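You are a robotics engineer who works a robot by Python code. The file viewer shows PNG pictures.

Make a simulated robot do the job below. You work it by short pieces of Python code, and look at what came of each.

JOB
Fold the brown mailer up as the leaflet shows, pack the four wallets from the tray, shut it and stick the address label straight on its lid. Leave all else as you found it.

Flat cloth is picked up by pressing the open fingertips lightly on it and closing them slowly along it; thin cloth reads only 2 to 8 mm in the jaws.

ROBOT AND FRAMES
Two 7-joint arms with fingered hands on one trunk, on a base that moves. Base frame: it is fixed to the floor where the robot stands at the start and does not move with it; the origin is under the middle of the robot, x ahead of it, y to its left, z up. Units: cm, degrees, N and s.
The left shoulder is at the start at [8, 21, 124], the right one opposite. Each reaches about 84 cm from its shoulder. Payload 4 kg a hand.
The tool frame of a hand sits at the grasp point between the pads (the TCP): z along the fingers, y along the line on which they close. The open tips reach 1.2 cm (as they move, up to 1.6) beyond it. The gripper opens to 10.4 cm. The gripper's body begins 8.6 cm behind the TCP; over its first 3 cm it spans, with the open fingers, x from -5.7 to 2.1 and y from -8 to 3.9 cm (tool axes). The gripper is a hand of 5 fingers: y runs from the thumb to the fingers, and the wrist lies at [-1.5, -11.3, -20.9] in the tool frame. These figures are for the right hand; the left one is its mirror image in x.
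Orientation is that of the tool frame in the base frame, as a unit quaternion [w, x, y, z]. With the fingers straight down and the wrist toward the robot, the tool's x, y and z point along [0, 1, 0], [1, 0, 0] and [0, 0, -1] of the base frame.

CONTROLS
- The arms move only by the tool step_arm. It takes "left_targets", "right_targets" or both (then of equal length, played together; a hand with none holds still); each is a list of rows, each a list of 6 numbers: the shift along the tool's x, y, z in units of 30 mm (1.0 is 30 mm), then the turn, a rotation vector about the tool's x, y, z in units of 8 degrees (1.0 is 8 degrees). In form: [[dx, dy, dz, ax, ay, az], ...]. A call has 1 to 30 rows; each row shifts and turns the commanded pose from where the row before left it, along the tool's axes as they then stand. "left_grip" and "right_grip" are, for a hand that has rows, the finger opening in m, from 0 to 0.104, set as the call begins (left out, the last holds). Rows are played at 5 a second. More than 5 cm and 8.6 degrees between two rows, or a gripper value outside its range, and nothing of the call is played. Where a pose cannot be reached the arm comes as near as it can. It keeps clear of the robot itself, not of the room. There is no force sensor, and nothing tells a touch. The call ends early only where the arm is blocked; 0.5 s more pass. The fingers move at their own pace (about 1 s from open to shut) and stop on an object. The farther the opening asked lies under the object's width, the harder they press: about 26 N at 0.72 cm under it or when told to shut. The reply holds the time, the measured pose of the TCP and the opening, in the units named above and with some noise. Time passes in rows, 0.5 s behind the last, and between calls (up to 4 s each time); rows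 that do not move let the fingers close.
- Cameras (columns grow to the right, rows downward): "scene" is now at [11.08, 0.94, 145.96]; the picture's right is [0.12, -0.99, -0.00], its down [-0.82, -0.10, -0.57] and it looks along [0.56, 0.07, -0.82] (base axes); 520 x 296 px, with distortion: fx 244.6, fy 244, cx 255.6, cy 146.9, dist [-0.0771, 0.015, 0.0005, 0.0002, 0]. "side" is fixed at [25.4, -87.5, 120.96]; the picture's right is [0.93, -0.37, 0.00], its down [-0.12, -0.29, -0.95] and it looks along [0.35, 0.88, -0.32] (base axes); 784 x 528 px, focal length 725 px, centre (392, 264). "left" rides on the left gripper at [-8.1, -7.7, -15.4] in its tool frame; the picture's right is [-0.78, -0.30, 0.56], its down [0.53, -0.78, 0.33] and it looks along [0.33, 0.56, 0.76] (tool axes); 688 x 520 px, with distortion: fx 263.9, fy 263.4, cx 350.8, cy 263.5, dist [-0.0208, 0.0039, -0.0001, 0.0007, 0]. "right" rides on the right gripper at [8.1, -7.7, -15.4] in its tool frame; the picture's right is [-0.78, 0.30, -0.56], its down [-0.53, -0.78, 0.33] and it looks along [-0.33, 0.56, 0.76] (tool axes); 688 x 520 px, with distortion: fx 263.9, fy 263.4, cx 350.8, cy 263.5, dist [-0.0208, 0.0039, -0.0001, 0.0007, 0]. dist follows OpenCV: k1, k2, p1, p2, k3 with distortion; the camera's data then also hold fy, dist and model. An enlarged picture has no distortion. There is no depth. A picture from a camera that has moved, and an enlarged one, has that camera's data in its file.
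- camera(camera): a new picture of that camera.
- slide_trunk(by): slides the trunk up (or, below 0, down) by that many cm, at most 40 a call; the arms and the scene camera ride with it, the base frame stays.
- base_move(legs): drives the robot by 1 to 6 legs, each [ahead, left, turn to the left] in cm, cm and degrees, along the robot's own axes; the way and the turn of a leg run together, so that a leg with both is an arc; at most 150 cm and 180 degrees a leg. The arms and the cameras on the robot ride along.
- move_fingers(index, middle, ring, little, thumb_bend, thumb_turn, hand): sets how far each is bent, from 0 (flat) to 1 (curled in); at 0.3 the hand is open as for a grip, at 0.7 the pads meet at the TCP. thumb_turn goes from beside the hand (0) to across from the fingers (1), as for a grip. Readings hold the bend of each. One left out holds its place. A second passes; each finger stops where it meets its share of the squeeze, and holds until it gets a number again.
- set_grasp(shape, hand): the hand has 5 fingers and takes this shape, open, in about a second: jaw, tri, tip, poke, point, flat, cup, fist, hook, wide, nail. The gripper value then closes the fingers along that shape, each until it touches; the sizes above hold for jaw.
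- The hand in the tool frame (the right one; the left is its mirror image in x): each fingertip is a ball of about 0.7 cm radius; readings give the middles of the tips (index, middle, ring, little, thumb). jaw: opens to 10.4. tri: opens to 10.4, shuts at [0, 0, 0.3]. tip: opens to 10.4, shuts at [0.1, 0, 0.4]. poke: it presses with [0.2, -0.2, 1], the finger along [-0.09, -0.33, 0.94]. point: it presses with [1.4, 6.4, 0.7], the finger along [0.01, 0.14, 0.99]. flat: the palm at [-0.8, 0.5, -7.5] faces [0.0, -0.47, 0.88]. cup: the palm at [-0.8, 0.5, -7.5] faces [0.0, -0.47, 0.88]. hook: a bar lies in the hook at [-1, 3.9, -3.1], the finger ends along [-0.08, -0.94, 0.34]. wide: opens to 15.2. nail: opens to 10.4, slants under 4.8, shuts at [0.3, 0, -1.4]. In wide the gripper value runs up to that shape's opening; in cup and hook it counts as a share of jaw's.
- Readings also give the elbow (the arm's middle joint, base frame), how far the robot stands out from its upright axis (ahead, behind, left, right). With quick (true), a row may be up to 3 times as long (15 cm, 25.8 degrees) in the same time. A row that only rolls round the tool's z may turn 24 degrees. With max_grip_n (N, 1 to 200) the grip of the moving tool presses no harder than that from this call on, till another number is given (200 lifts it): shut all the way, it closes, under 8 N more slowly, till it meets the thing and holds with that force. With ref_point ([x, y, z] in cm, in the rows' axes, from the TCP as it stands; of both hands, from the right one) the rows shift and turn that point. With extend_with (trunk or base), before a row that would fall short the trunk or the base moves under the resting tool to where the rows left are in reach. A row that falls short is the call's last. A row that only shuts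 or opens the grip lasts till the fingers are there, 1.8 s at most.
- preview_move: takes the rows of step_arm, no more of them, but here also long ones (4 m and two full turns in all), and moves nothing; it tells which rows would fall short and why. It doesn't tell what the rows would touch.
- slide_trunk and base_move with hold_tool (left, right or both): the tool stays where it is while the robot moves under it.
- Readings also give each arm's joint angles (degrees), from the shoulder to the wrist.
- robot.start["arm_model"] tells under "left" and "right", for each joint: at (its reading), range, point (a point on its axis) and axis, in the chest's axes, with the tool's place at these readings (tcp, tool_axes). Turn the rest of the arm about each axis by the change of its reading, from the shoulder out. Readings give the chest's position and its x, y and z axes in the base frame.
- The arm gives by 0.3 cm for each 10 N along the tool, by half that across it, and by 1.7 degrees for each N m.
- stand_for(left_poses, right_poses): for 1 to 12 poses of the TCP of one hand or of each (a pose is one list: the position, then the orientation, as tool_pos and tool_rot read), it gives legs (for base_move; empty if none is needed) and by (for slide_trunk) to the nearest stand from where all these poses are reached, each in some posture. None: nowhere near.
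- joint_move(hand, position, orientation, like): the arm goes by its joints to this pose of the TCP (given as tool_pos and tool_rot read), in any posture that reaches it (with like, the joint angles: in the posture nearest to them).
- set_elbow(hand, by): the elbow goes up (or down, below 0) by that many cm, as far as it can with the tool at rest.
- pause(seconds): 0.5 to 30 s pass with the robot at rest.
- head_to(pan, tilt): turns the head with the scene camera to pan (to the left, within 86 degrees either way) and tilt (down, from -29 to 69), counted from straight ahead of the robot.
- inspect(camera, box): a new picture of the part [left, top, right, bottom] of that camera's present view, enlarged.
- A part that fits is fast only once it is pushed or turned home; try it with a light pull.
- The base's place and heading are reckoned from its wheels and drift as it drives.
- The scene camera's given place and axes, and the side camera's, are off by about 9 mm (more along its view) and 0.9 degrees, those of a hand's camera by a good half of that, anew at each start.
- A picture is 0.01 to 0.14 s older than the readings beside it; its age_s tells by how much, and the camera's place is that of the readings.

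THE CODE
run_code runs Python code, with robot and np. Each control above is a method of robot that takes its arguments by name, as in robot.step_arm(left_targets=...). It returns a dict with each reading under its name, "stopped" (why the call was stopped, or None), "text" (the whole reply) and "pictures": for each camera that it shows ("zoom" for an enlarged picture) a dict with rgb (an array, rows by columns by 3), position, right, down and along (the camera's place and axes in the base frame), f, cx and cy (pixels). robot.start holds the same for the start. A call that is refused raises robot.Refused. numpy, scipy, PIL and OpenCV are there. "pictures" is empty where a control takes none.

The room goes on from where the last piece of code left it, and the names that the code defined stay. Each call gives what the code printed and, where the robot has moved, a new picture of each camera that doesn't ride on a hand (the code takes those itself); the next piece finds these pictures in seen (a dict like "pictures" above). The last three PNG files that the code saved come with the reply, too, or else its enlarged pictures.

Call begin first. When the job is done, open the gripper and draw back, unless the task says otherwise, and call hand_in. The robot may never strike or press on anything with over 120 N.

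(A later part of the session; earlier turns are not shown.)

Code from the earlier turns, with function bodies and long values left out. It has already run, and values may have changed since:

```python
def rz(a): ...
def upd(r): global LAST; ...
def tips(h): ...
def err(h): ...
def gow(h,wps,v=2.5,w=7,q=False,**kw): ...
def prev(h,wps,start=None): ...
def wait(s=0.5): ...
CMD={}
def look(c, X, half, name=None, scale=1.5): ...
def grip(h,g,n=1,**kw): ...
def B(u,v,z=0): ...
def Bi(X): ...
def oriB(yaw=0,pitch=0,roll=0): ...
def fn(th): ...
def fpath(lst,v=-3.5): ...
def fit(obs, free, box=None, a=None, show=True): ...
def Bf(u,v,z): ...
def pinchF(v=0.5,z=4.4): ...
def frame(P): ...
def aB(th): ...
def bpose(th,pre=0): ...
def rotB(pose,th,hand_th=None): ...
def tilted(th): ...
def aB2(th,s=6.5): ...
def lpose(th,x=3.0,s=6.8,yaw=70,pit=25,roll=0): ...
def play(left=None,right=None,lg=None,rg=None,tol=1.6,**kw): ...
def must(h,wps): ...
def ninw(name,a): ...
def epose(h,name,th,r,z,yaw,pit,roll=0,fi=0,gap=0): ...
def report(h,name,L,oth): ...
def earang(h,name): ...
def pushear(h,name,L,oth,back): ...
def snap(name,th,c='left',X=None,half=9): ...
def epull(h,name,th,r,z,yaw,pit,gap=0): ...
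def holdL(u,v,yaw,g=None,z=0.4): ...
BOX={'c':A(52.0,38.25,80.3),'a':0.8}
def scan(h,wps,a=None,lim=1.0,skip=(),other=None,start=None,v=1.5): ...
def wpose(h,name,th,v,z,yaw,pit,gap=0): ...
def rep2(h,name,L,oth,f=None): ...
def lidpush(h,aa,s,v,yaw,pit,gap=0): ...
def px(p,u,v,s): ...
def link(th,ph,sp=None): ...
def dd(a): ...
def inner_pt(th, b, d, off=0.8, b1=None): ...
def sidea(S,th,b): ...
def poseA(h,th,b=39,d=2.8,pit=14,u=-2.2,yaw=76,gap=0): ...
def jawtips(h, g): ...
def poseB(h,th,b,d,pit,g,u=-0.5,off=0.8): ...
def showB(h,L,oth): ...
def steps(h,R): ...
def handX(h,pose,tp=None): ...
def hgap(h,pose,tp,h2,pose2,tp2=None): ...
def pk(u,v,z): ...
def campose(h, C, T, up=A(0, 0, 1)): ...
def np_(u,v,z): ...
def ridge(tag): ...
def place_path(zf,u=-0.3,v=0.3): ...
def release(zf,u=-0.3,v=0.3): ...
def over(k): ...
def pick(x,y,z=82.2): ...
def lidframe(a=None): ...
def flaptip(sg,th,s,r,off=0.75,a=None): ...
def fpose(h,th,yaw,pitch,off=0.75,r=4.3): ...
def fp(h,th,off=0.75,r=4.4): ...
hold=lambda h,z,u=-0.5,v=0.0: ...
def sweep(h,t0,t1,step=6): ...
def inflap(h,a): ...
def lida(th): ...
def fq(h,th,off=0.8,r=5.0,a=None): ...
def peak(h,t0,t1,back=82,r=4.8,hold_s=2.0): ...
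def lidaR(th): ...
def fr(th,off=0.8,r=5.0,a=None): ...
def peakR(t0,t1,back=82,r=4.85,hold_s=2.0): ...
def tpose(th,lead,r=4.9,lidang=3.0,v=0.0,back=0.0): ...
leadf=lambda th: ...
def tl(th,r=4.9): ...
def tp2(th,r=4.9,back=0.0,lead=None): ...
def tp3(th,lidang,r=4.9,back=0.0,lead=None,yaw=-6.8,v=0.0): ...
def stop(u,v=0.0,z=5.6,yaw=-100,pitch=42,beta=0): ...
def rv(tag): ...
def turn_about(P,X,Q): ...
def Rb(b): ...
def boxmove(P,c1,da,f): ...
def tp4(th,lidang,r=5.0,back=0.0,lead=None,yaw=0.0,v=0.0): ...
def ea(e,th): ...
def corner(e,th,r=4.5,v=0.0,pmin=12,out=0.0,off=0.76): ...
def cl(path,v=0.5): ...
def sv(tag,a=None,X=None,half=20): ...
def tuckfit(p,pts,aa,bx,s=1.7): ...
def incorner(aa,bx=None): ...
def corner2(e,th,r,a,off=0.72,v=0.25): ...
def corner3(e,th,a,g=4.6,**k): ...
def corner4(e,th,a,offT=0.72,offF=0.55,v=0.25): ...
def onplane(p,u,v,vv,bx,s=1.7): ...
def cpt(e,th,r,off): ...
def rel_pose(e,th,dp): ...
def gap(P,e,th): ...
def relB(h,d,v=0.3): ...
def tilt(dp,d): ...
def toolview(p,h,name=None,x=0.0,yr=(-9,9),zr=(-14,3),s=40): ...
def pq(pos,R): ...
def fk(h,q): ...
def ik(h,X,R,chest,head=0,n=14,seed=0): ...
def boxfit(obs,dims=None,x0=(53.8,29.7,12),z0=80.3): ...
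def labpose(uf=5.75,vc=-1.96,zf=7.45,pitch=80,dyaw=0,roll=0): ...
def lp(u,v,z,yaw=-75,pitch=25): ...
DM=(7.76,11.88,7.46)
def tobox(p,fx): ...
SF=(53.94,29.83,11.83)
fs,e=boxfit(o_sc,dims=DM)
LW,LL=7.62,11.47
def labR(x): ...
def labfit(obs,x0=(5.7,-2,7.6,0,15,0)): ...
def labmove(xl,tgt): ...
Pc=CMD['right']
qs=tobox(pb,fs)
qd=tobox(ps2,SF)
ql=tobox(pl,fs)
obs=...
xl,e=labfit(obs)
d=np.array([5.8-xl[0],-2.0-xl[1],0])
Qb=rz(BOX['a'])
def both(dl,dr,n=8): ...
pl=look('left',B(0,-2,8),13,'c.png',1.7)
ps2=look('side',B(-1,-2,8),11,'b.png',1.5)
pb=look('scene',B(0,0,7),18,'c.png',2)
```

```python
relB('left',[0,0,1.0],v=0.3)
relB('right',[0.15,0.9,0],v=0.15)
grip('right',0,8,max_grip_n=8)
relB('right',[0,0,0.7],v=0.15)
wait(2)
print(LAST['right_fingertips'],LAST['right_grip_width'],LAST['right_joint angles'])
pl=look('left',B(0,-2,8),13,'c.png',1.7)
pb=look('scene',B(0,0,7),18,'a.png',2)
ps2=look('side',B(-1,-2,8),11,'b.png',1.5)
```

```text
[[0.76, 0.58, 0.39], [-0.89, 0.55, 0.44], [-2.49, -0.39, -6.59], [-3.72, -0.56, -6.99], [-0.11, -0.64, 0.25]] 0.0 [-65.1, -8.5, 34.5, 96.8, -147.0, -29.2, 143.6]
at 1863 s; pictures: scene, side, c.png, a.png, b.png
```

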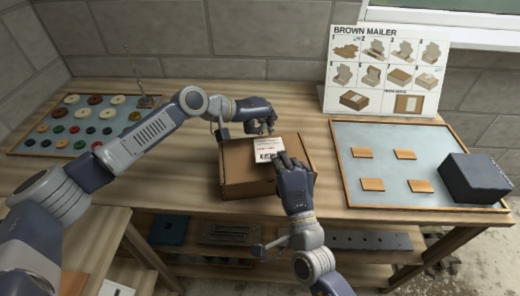

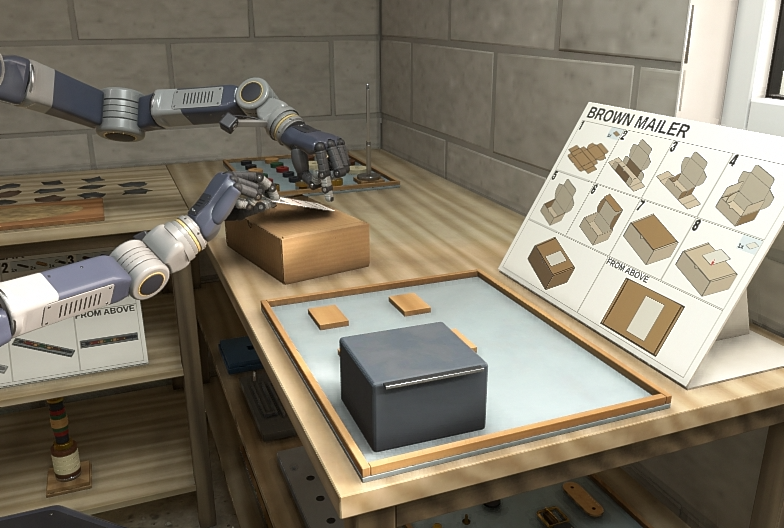

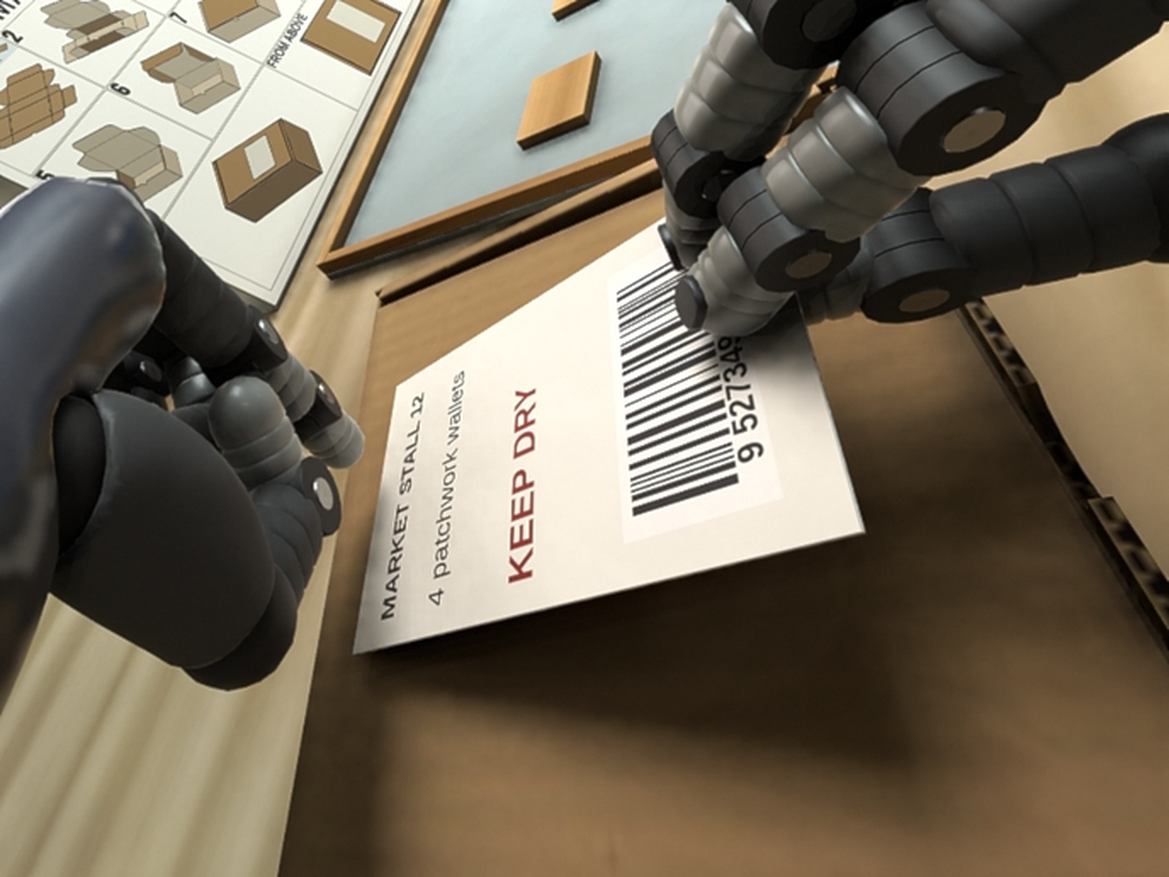

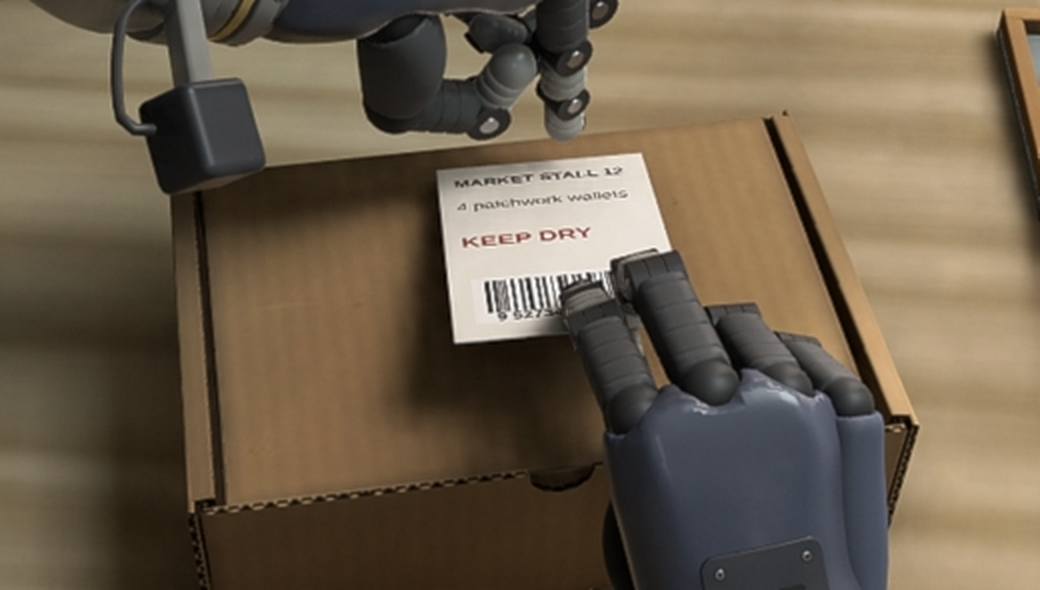

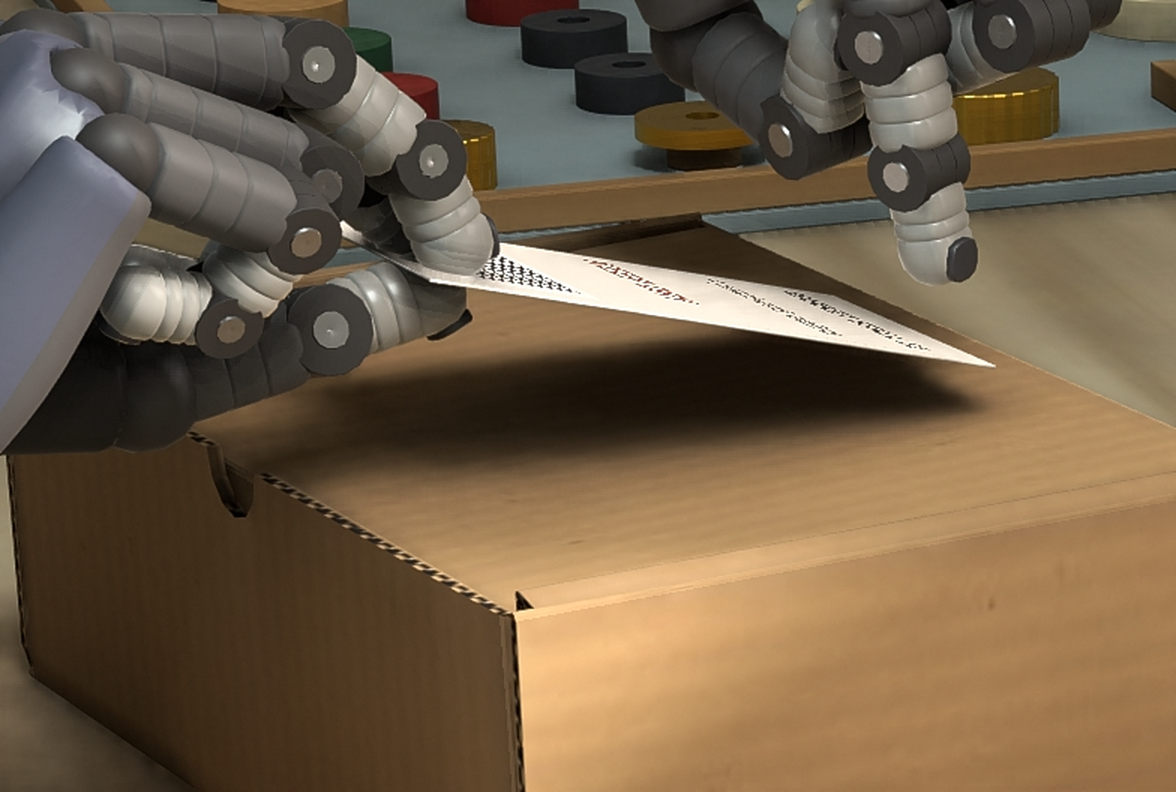

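```python
o_sc=[(pb,2,k,u,v) for k,u,v in [((1,-1,1),787,111),((-1,1,1),188,513),((-1,-1,1),919,424)]]
fs2,e=boxfit(o_sc,dims=DM); print(fs,fs2,e)
qs=tobox(pb,fs2); qd=tobox(ps2,SF); ql=tobox(pl,fs2)
obs=[(qs,2,'FL',437,169),(qs,2,'FR',641,153),(qs,2,'NL',455,344),(qd,1.5,'FR',996,367),(qd,1.5,'FL',829,286),(qd,1.5,'NR',428,282),(ql,1.7,'FL',353,654),(ql,1.7,'FR',397,386),(ql,1.7,'NL',865,532)]
xl,e=labfit(obs); print(xl,e)
w1=labmove(xl,(5.92,-1.98,8.05,0,xl[4]+0.5,0)); w2=labmove(xl,(5.92,-1.98,7.5,0,xl[4]+0.5,0))
print(Bi(w2[0]),(rz(-BOX['a'])@w2[1]).round(2))
print(prev('right',[w1,w2,(w2[0]+Qb@np.array([-3,0,0]),w2[1])])[:300])
```

```text
[53.37 29.76 11.94] [53.36 29.73 11.9 ] 0.08
[ 5.53 -1.67  8.29 -4.35 15.39 -1.98  0.21  0.2 ] 0.09
[-4.36 -3.17 10.21] [[-0.13  0.2   0.97]
 [ 0.99  0.07  0.11]
 [-0.05  0.98 -0.21]]
every row is in reach
right fingertips at the last pose, as now bent (base frame): [[47.0, 26.2, 91.0], [47.6, 24.5, 91.0], [41.4, 20.8, 91.6], [41.4, 19.5, 91.5], [47.0, 25.1, 89.9]]
at 1863 s; pictures: scene, side
```

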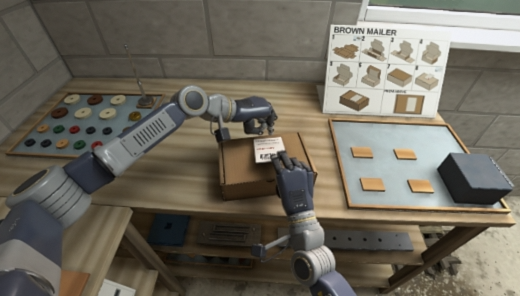

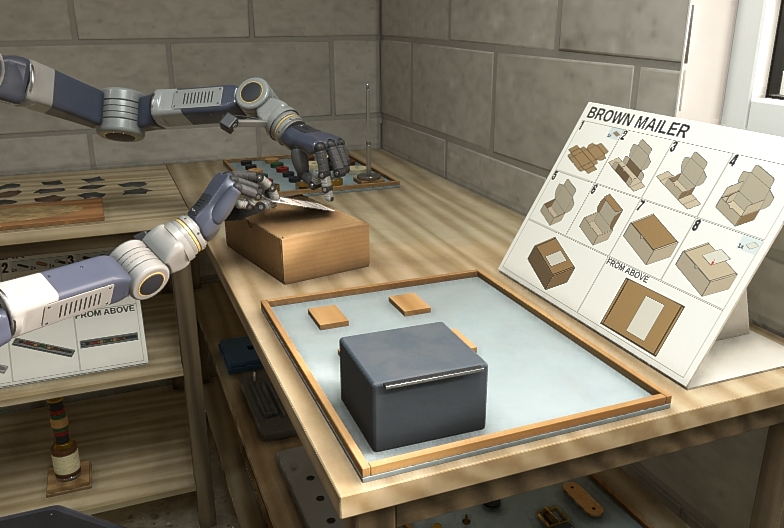

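```python
gow('right',[w1],v=0.12,w=0.6)
gow('right',[w2],v=0.1,w=0.6)
print(LAST['right_joint angles'])
pl=look('left',B(0,-2,8),13,'c.png',1.7)
pb=look('scene',B(0,0,7),18,'a.png',2)
ps2=look('side',B(-1,-2,8),11,'b.png',1.5)
```

```text
right at [49.76 25.71 90.99] err [-0.06 -0.09 -0.17] 0.38
right at [49.69 25.75 90.4 ] err [-0.13 -0.05 -0.21] 0.18
[-89.8, -14.8, 57.3, 95.0, -144.7, -30.8, 151.7]
at 1867 s; pictures: scene, side, c.png, a.png, b.png
```

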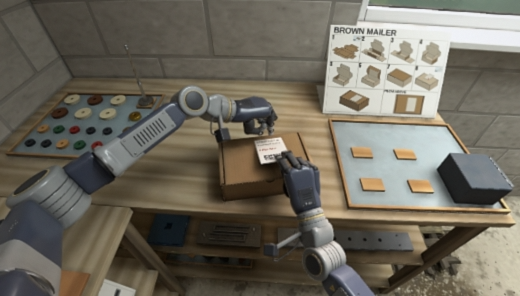

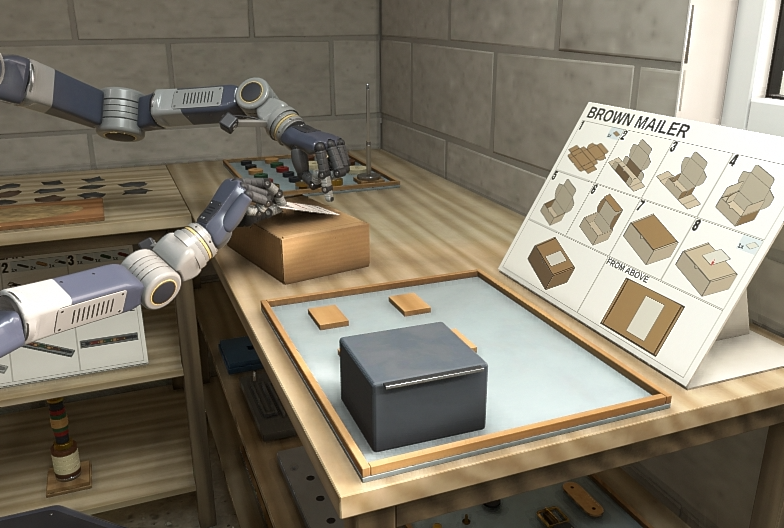

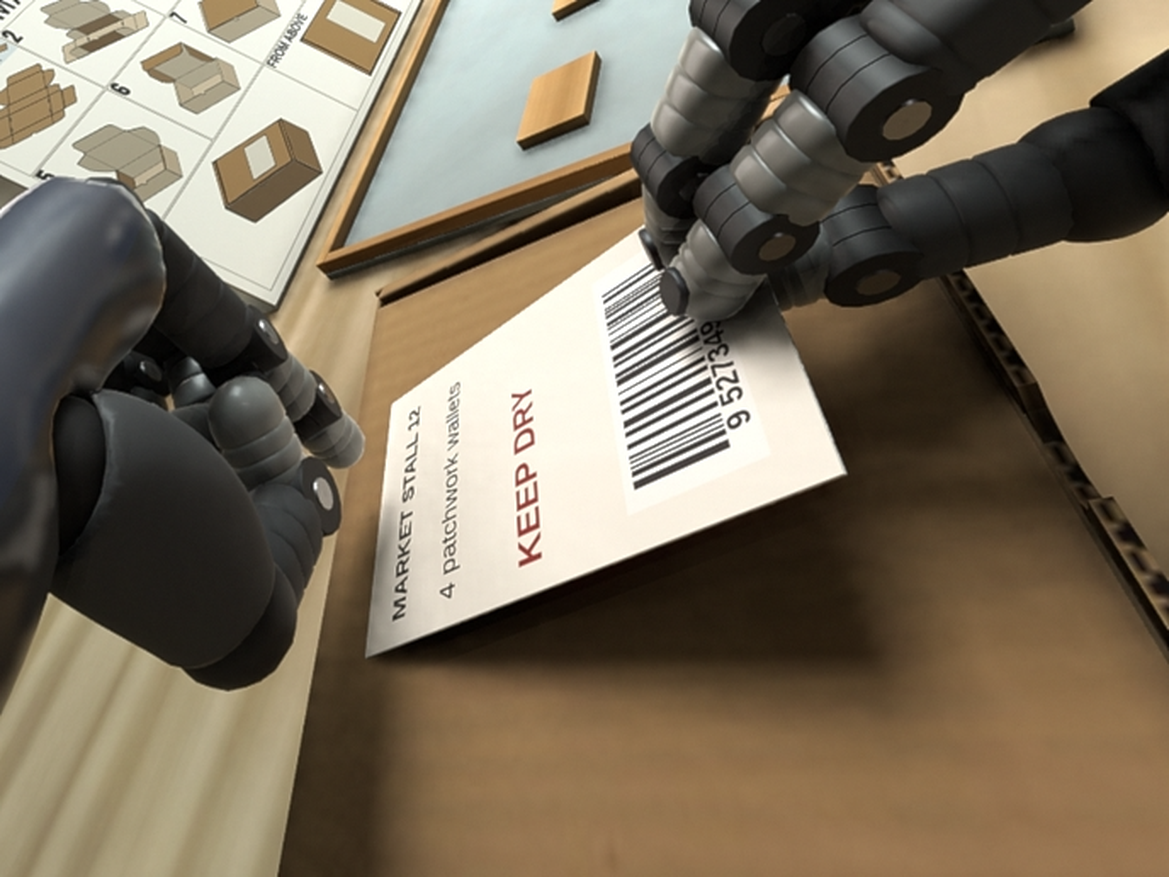

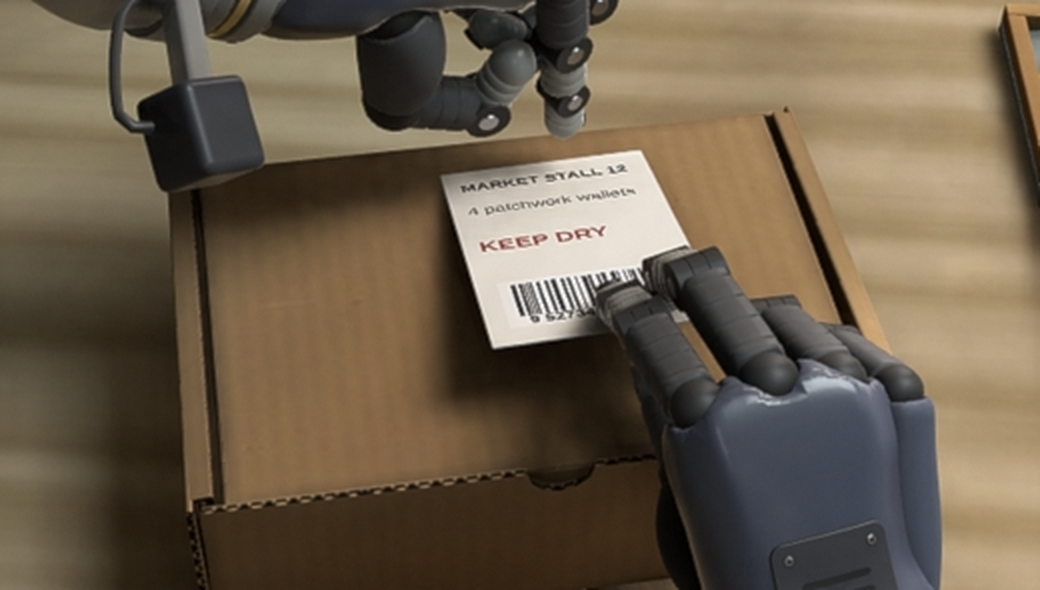

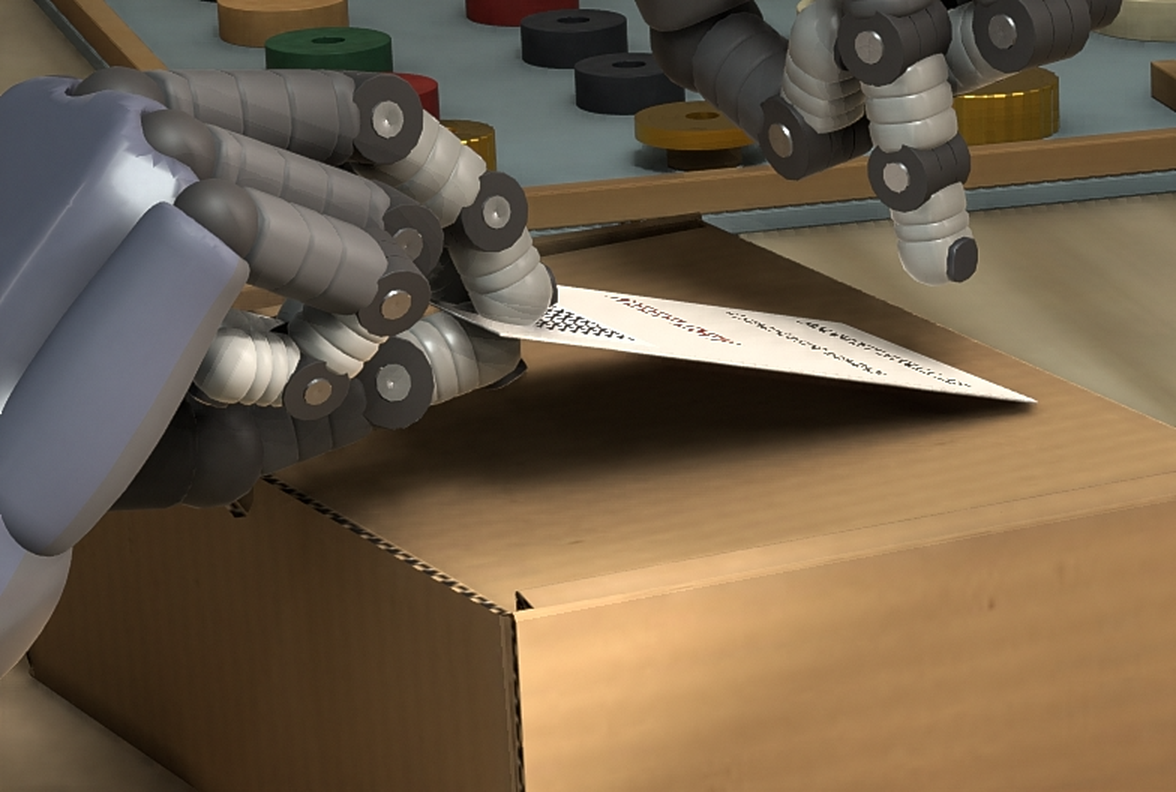

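```python
qs=tobox(pb,fs); qd=tobox(ps2,SF); ql=tobox(pl,fs)
obs=[(qs,2,'FL',441,175),(qs,2,'FR',641,150),(qs,2,'NL',494,349),(qd,1.5,'FR',1038,402),(qd,1.5,'FL',842,323),(qd,1.5,'NR',502,335),(ql,1.7,'FL',365,657),(ql,1.7,'FR',391,403),(ql,1.7,'NL',847,474)]
xl,e=labfit(obs); print(xl,e)
assert abs(xl[3])<1.0 and abs(xl[1]+1.96)<0.25 and abs(xl[0]-5.9)<0.25
grip('right',0.85,8,max_grip_n=200)
wait(2)
print(LAST['right_fingertips'],LAST['right_grip_width'])
pl=look('left',B(0,-2,8),13,'c.png',1.7)
pb=look('scene',B(0,0,7),18,'a.png',2)
ps2=look('side',B(-1,-2,8),11,'b.png',1.5)
```

```text
[ 5.98 -1.92  7.59  0.9  15.22 -0.97  0.2   0.21] 0.05
[[0.9, 1.1, 0.42], [-0.88, 1.14, 0.4], [-2.54, -0.75, -5.61], [-3.57, -0.67, -6.19], [0.01, -1.26, 0.31]] 0.78
at 1872 s; pictures: scene, side, c.png, a.png, b.png
```

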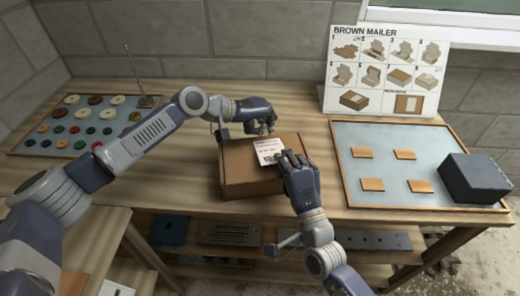

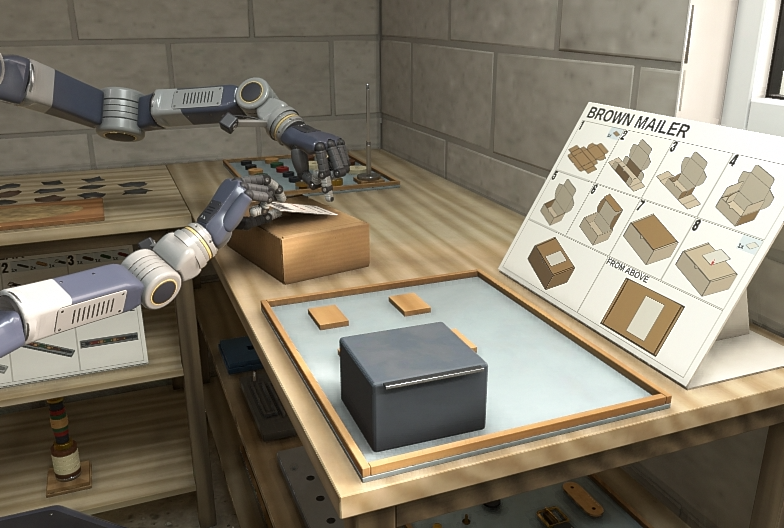

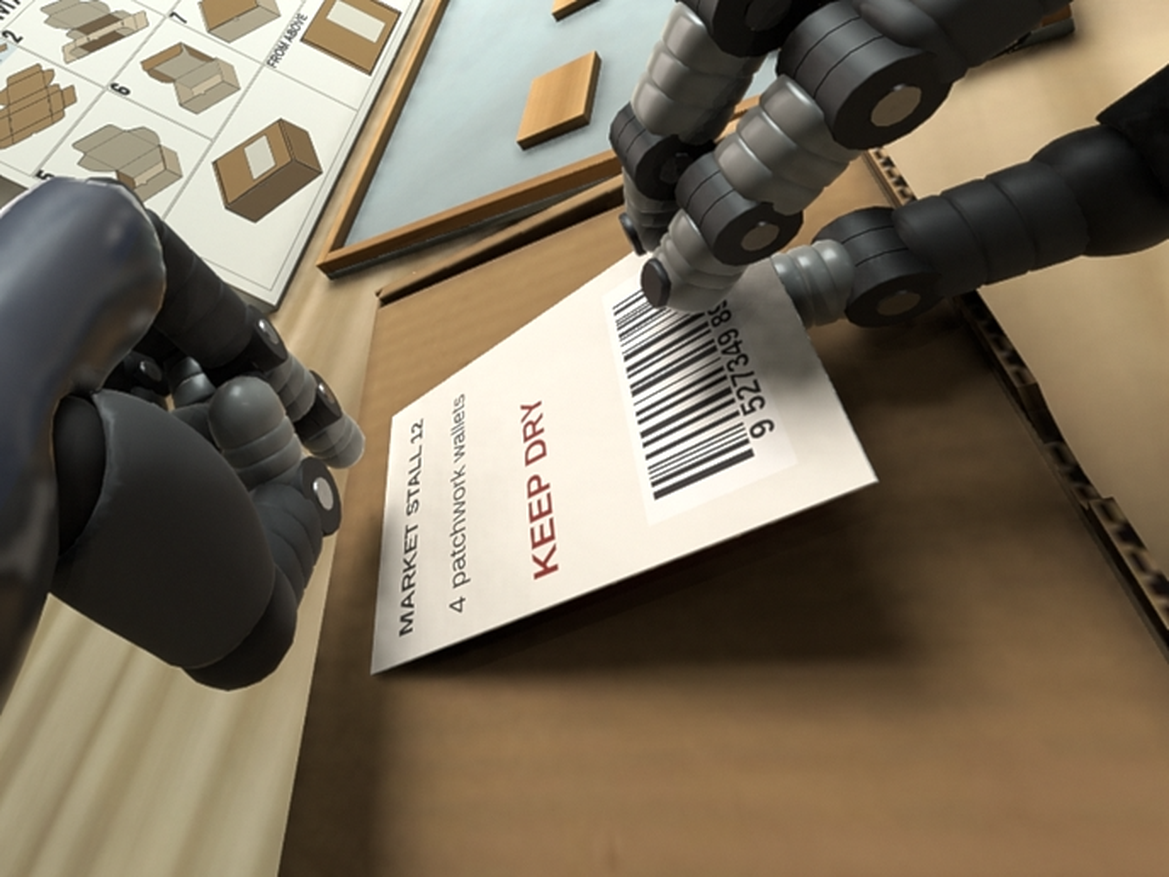

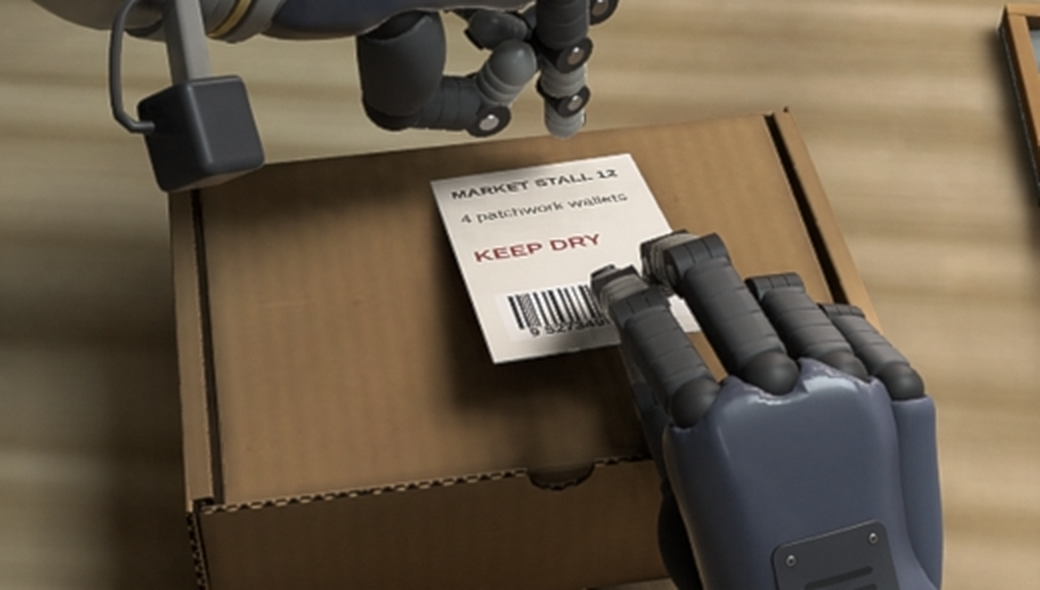

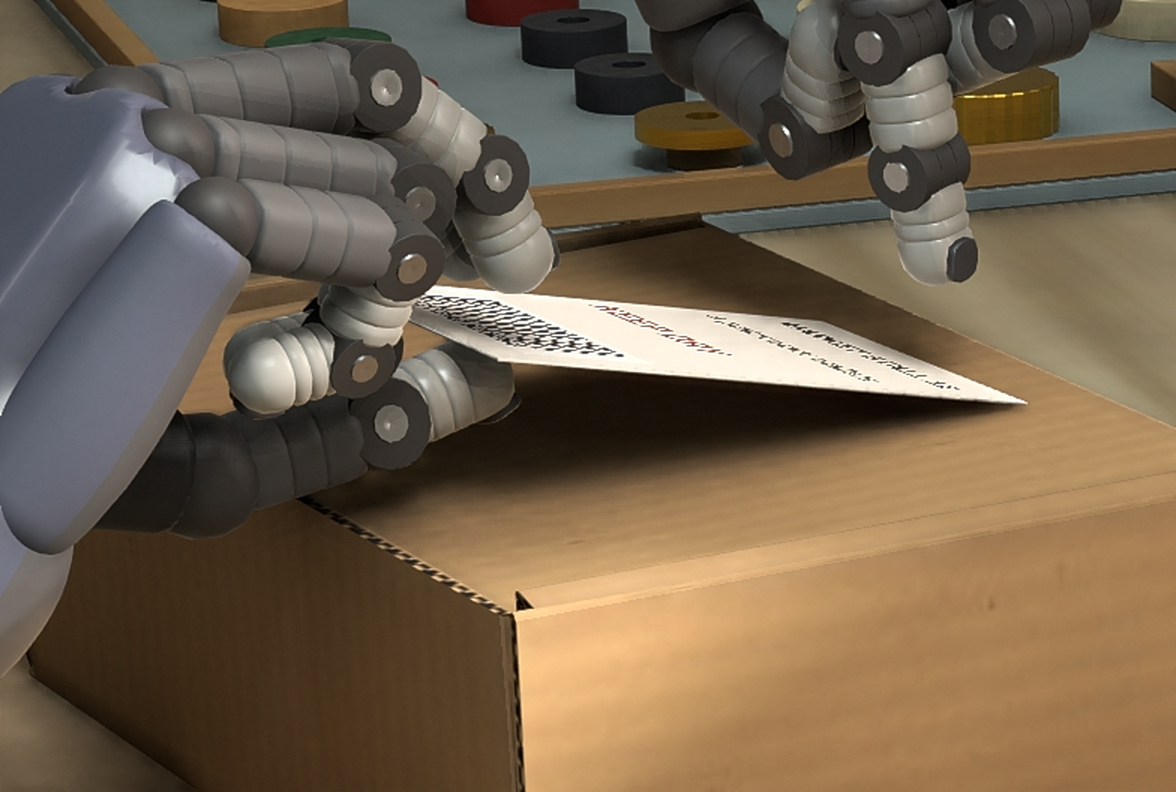

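```python
qs=tobox(pb,fs); qd=tobox(ps2,SF); ql=tobox(pl,fs)
obs=[(qs,2,'FL',430,182),(qs,2,'FR',630,154),(qs,2,'NL',495,363),(qd,1.5,'FR',1028,403),(qd,1.5,'FL',826,320),(qd,1.5,'NR',499,360),(ql,1.7,'FL',371,673),(ql,1.7,'FR',393,416),(ql,1.7,'NL',878,482)]
xl,e=labfit(obs); print(xl,e, 'centre',(xl[:3]+rz(xl[3])@np.array([-LL/2,0,0])).round(2))
print([Bi(t) for t in tips('right')[[0,1,4]]])
```

```text
[ 5.89 -1.51  7.5   2.58 13.57 -0.07  0.17  0.17] 0.04 centre [ 0.16 -1.77  7.5 ]
[array([-3.96, -2.15, 10.99]), array([-3.74, -3.91, 11.11]), array([-4.42, -3.21,  8.74])]
at 1872 s; pictures: none, as the robot has not moved
```

```python
gow('left',[lp(4.5,3.6,10.0),lp(4.5,3.6,8.0)],v=0.6)
gow('left',[lp(4.5,2.75,7.95)],v=0.1)
print(Bi(tips('left')[0]),LAST['left_fingertips'][0])
pl=look('left',B(1,0,8),13,'c.png',1.7)
pb=look('scene',B(0,0,7),18,'a.png',2)
ps2=look('side',B(-1,-2,8),11,'b.png',1.5)
```

```text
left at [57.33 34.8  88.49] err [ 0.01  0.37 -0.15] 0.16
left at [57.56 33.91 88.53] err [ 0.06  0.31 -0.06] 0.16
[4.76 2.9  7.88] [-0.18, 0.15, 0.34]
at 1877 s; pictures: scene, side, c.png, a.png, b.png
```

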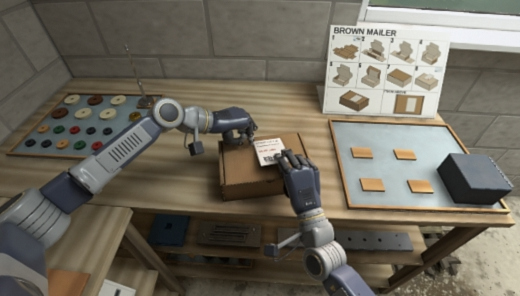

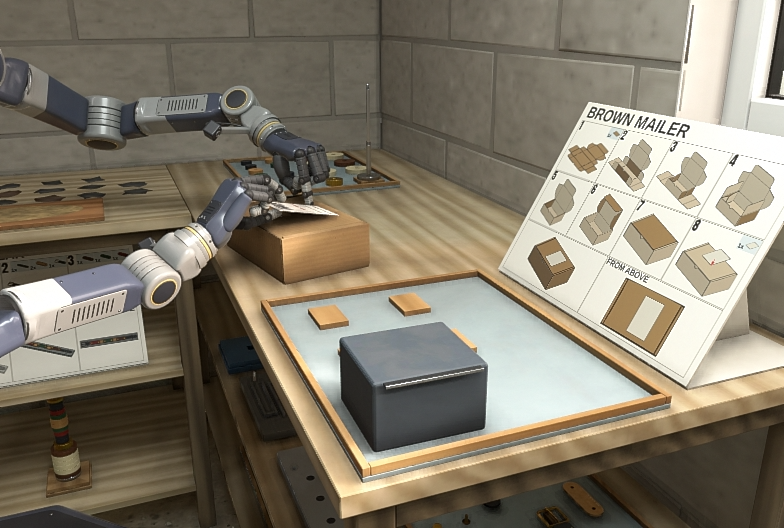

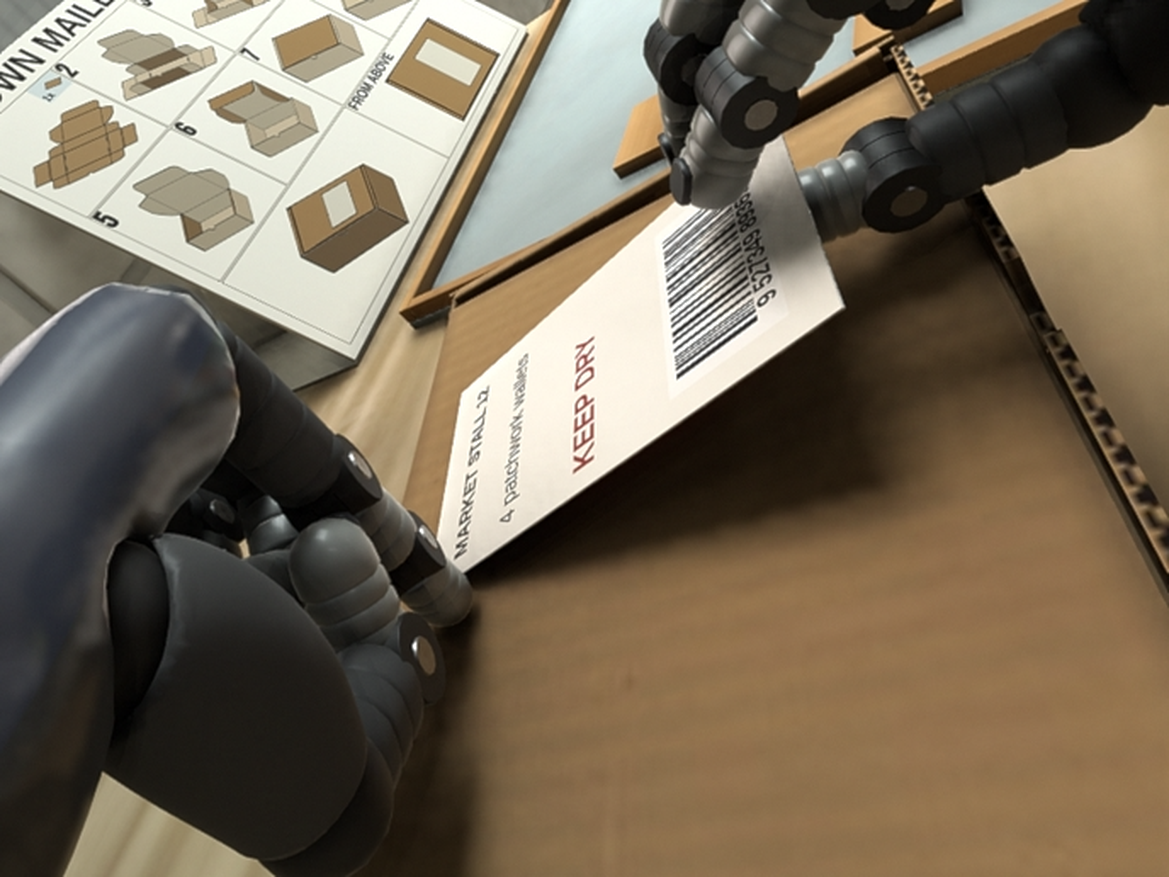

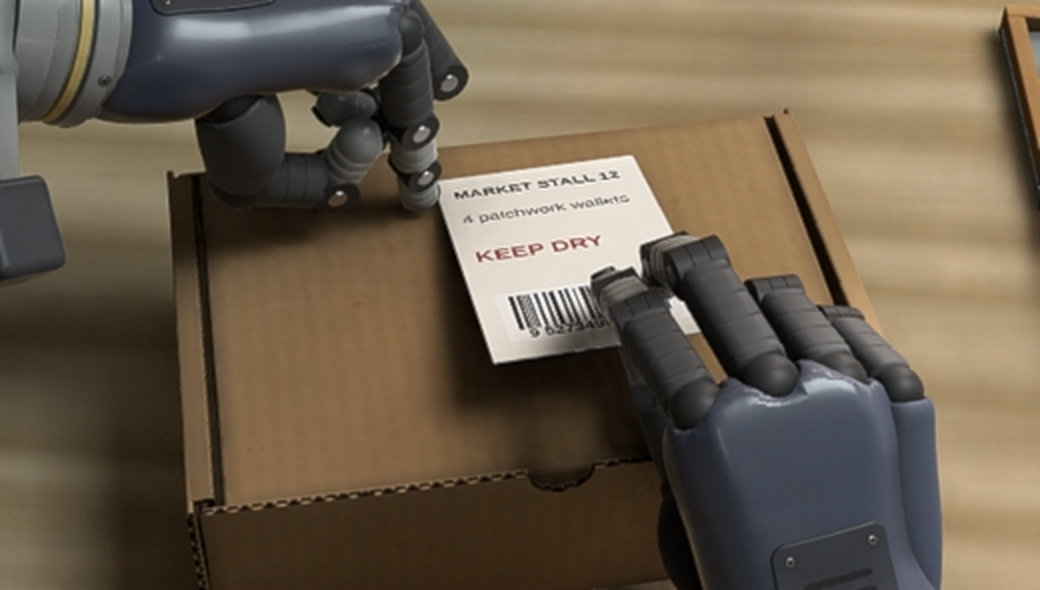

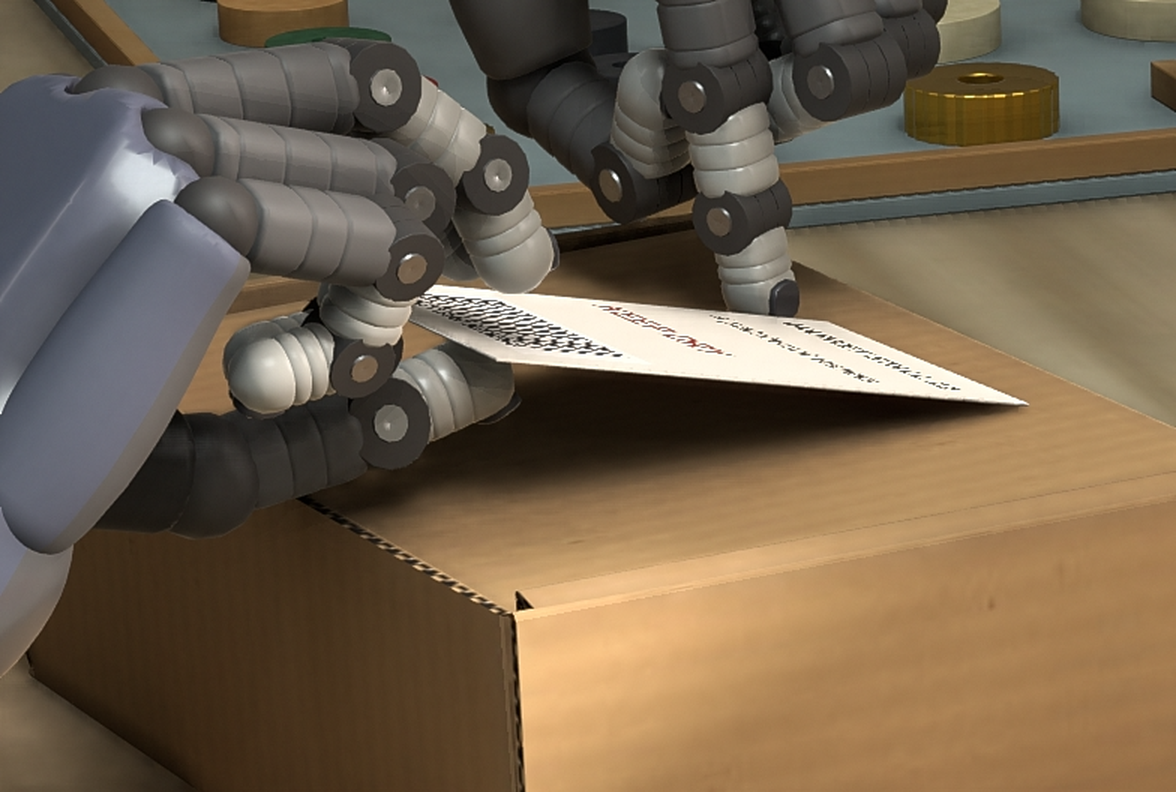

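```python
relB('left',[0,-0.28,0],v=0.05)
relB('left',[0,1.0,0.5],v=0.3)
pl=look('left',B(1,0,8),13,'c.png',1.7)
pb=look('scene',B(0,0,7),18,'a.png',2)
ps2=look('side',B(-1,-2,8),11,'b.png',1.5)
```

```text
at 1880 s; pictures: scene, side, c.png, a.png, b.png
```

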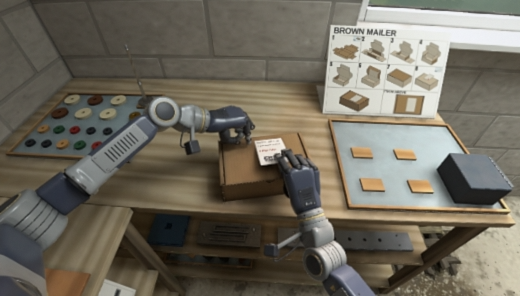

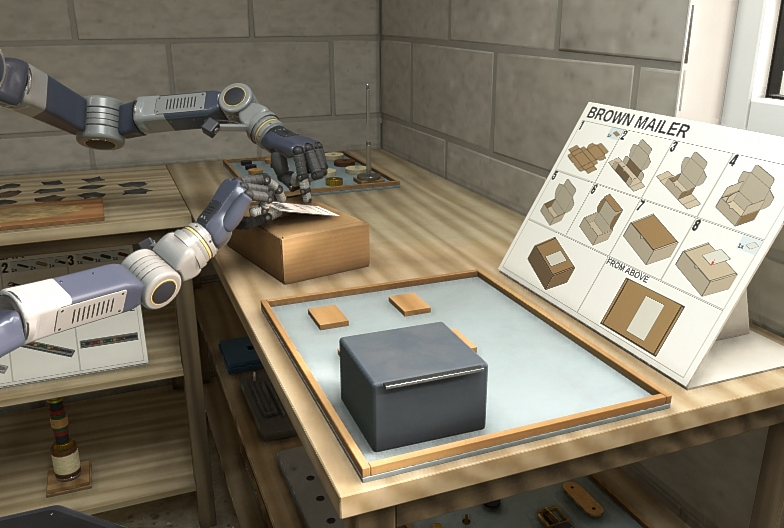

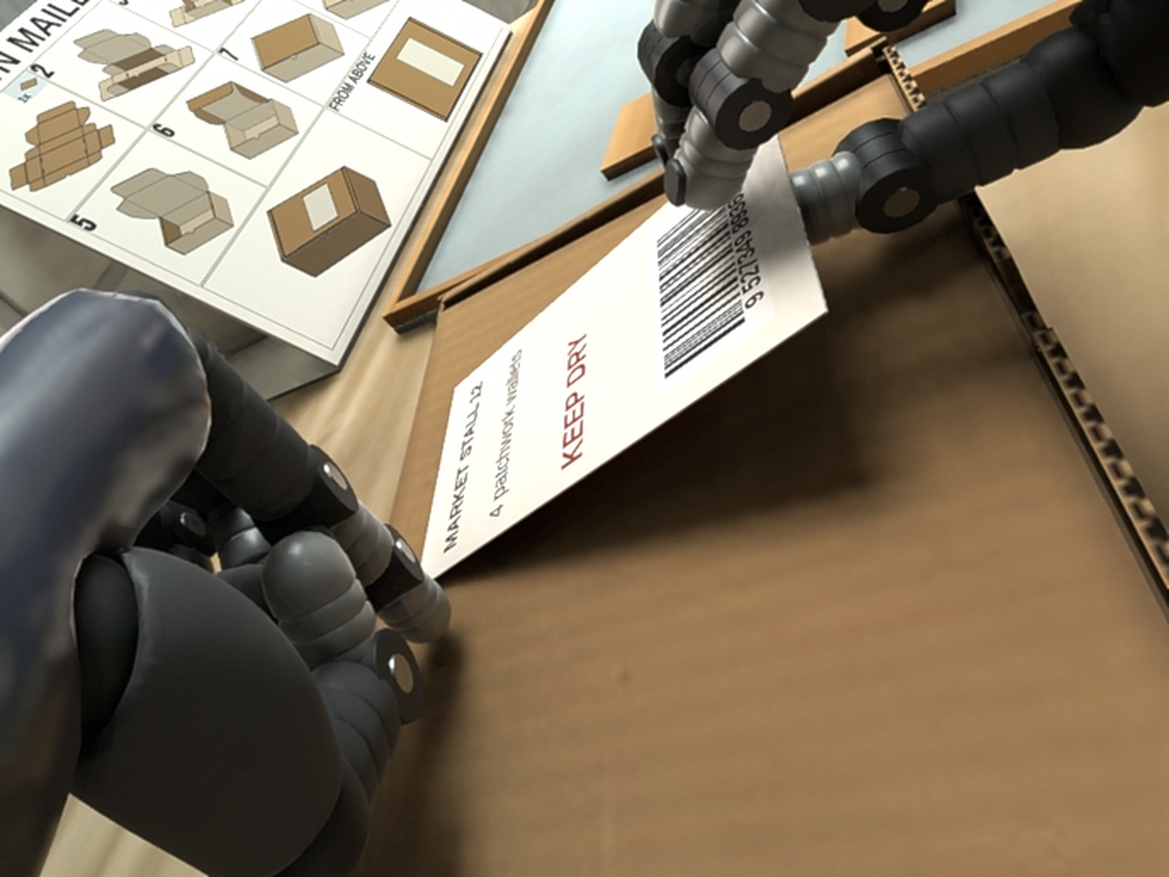

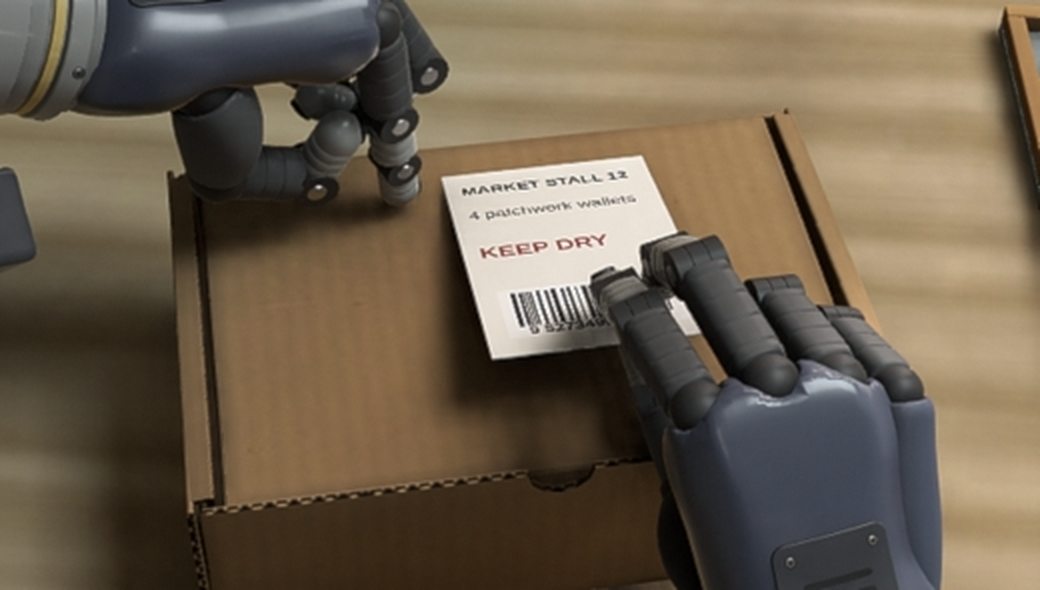

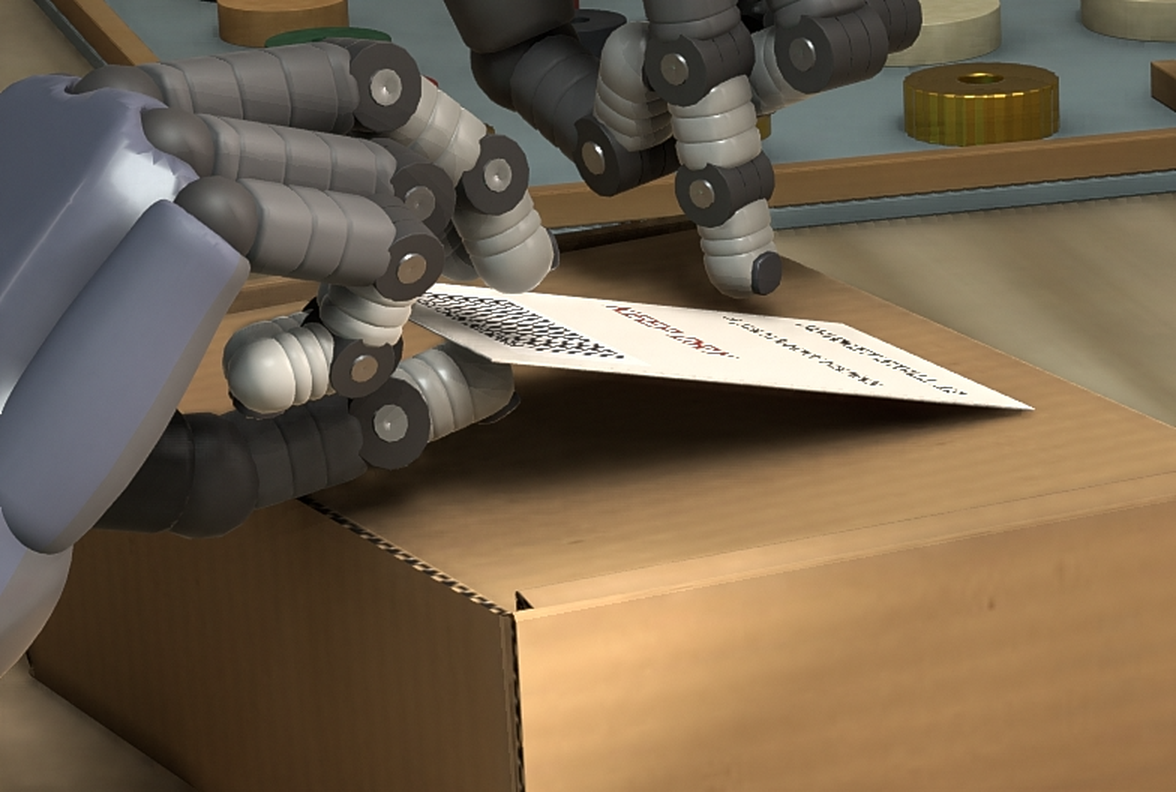

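```python
qs=tobox(pb,fs2); qd=tobox(ps2,SF); ql=tobox(pl,fs2)
obs=[(qs,2,'FL',441,178),(qs,2,'FR',643,155),(qs,2,'NL',492,360),(qd,1.5,'FR',1035,409),(qd,1.5,'FL',845,324),(qd,1.5,'NR',493,361),(ql,1.7,'FR',455,386),(ql,1.7,'NL',829,311)]
xl,e=labfit(obs); print(xl,e)
Pc=CMD['right']
print(prev('right',[(Pc[0]+Qb@np.array([-1.0,0,0]),Pc[1]),(Pc[0]+Qb@np.array([-3,0,0]),Pc[1])])[:60])
assert abs(xl[3])<1.0
relB('right',[-0.9,0,0],v=0.15)
print(LAST['right_joint angles'],err('right'))
pl=look('left',B(1,0,8),13,'c.png',1.7)
pb=look('scene',B(0,0,7),18,'a.png',2)
ps2=look('side',B(-1,-2,8),11,'b.png',1.5)
```

```text
[ 5.96 -1.92  7.5   0.21 13.48 -0.21  0.16  0.24] 0.04
every row is in reach
right fingertips at the last pose, as 
[-87.0, -16.5, 53.0, 96.3, -142.0, -32.0, 149.4] (array([-0.01,  0.2 , -0.03]), np.float64(0.13))
at 1882 s; pictures: scene, side, c.png, a.png, b.png
```

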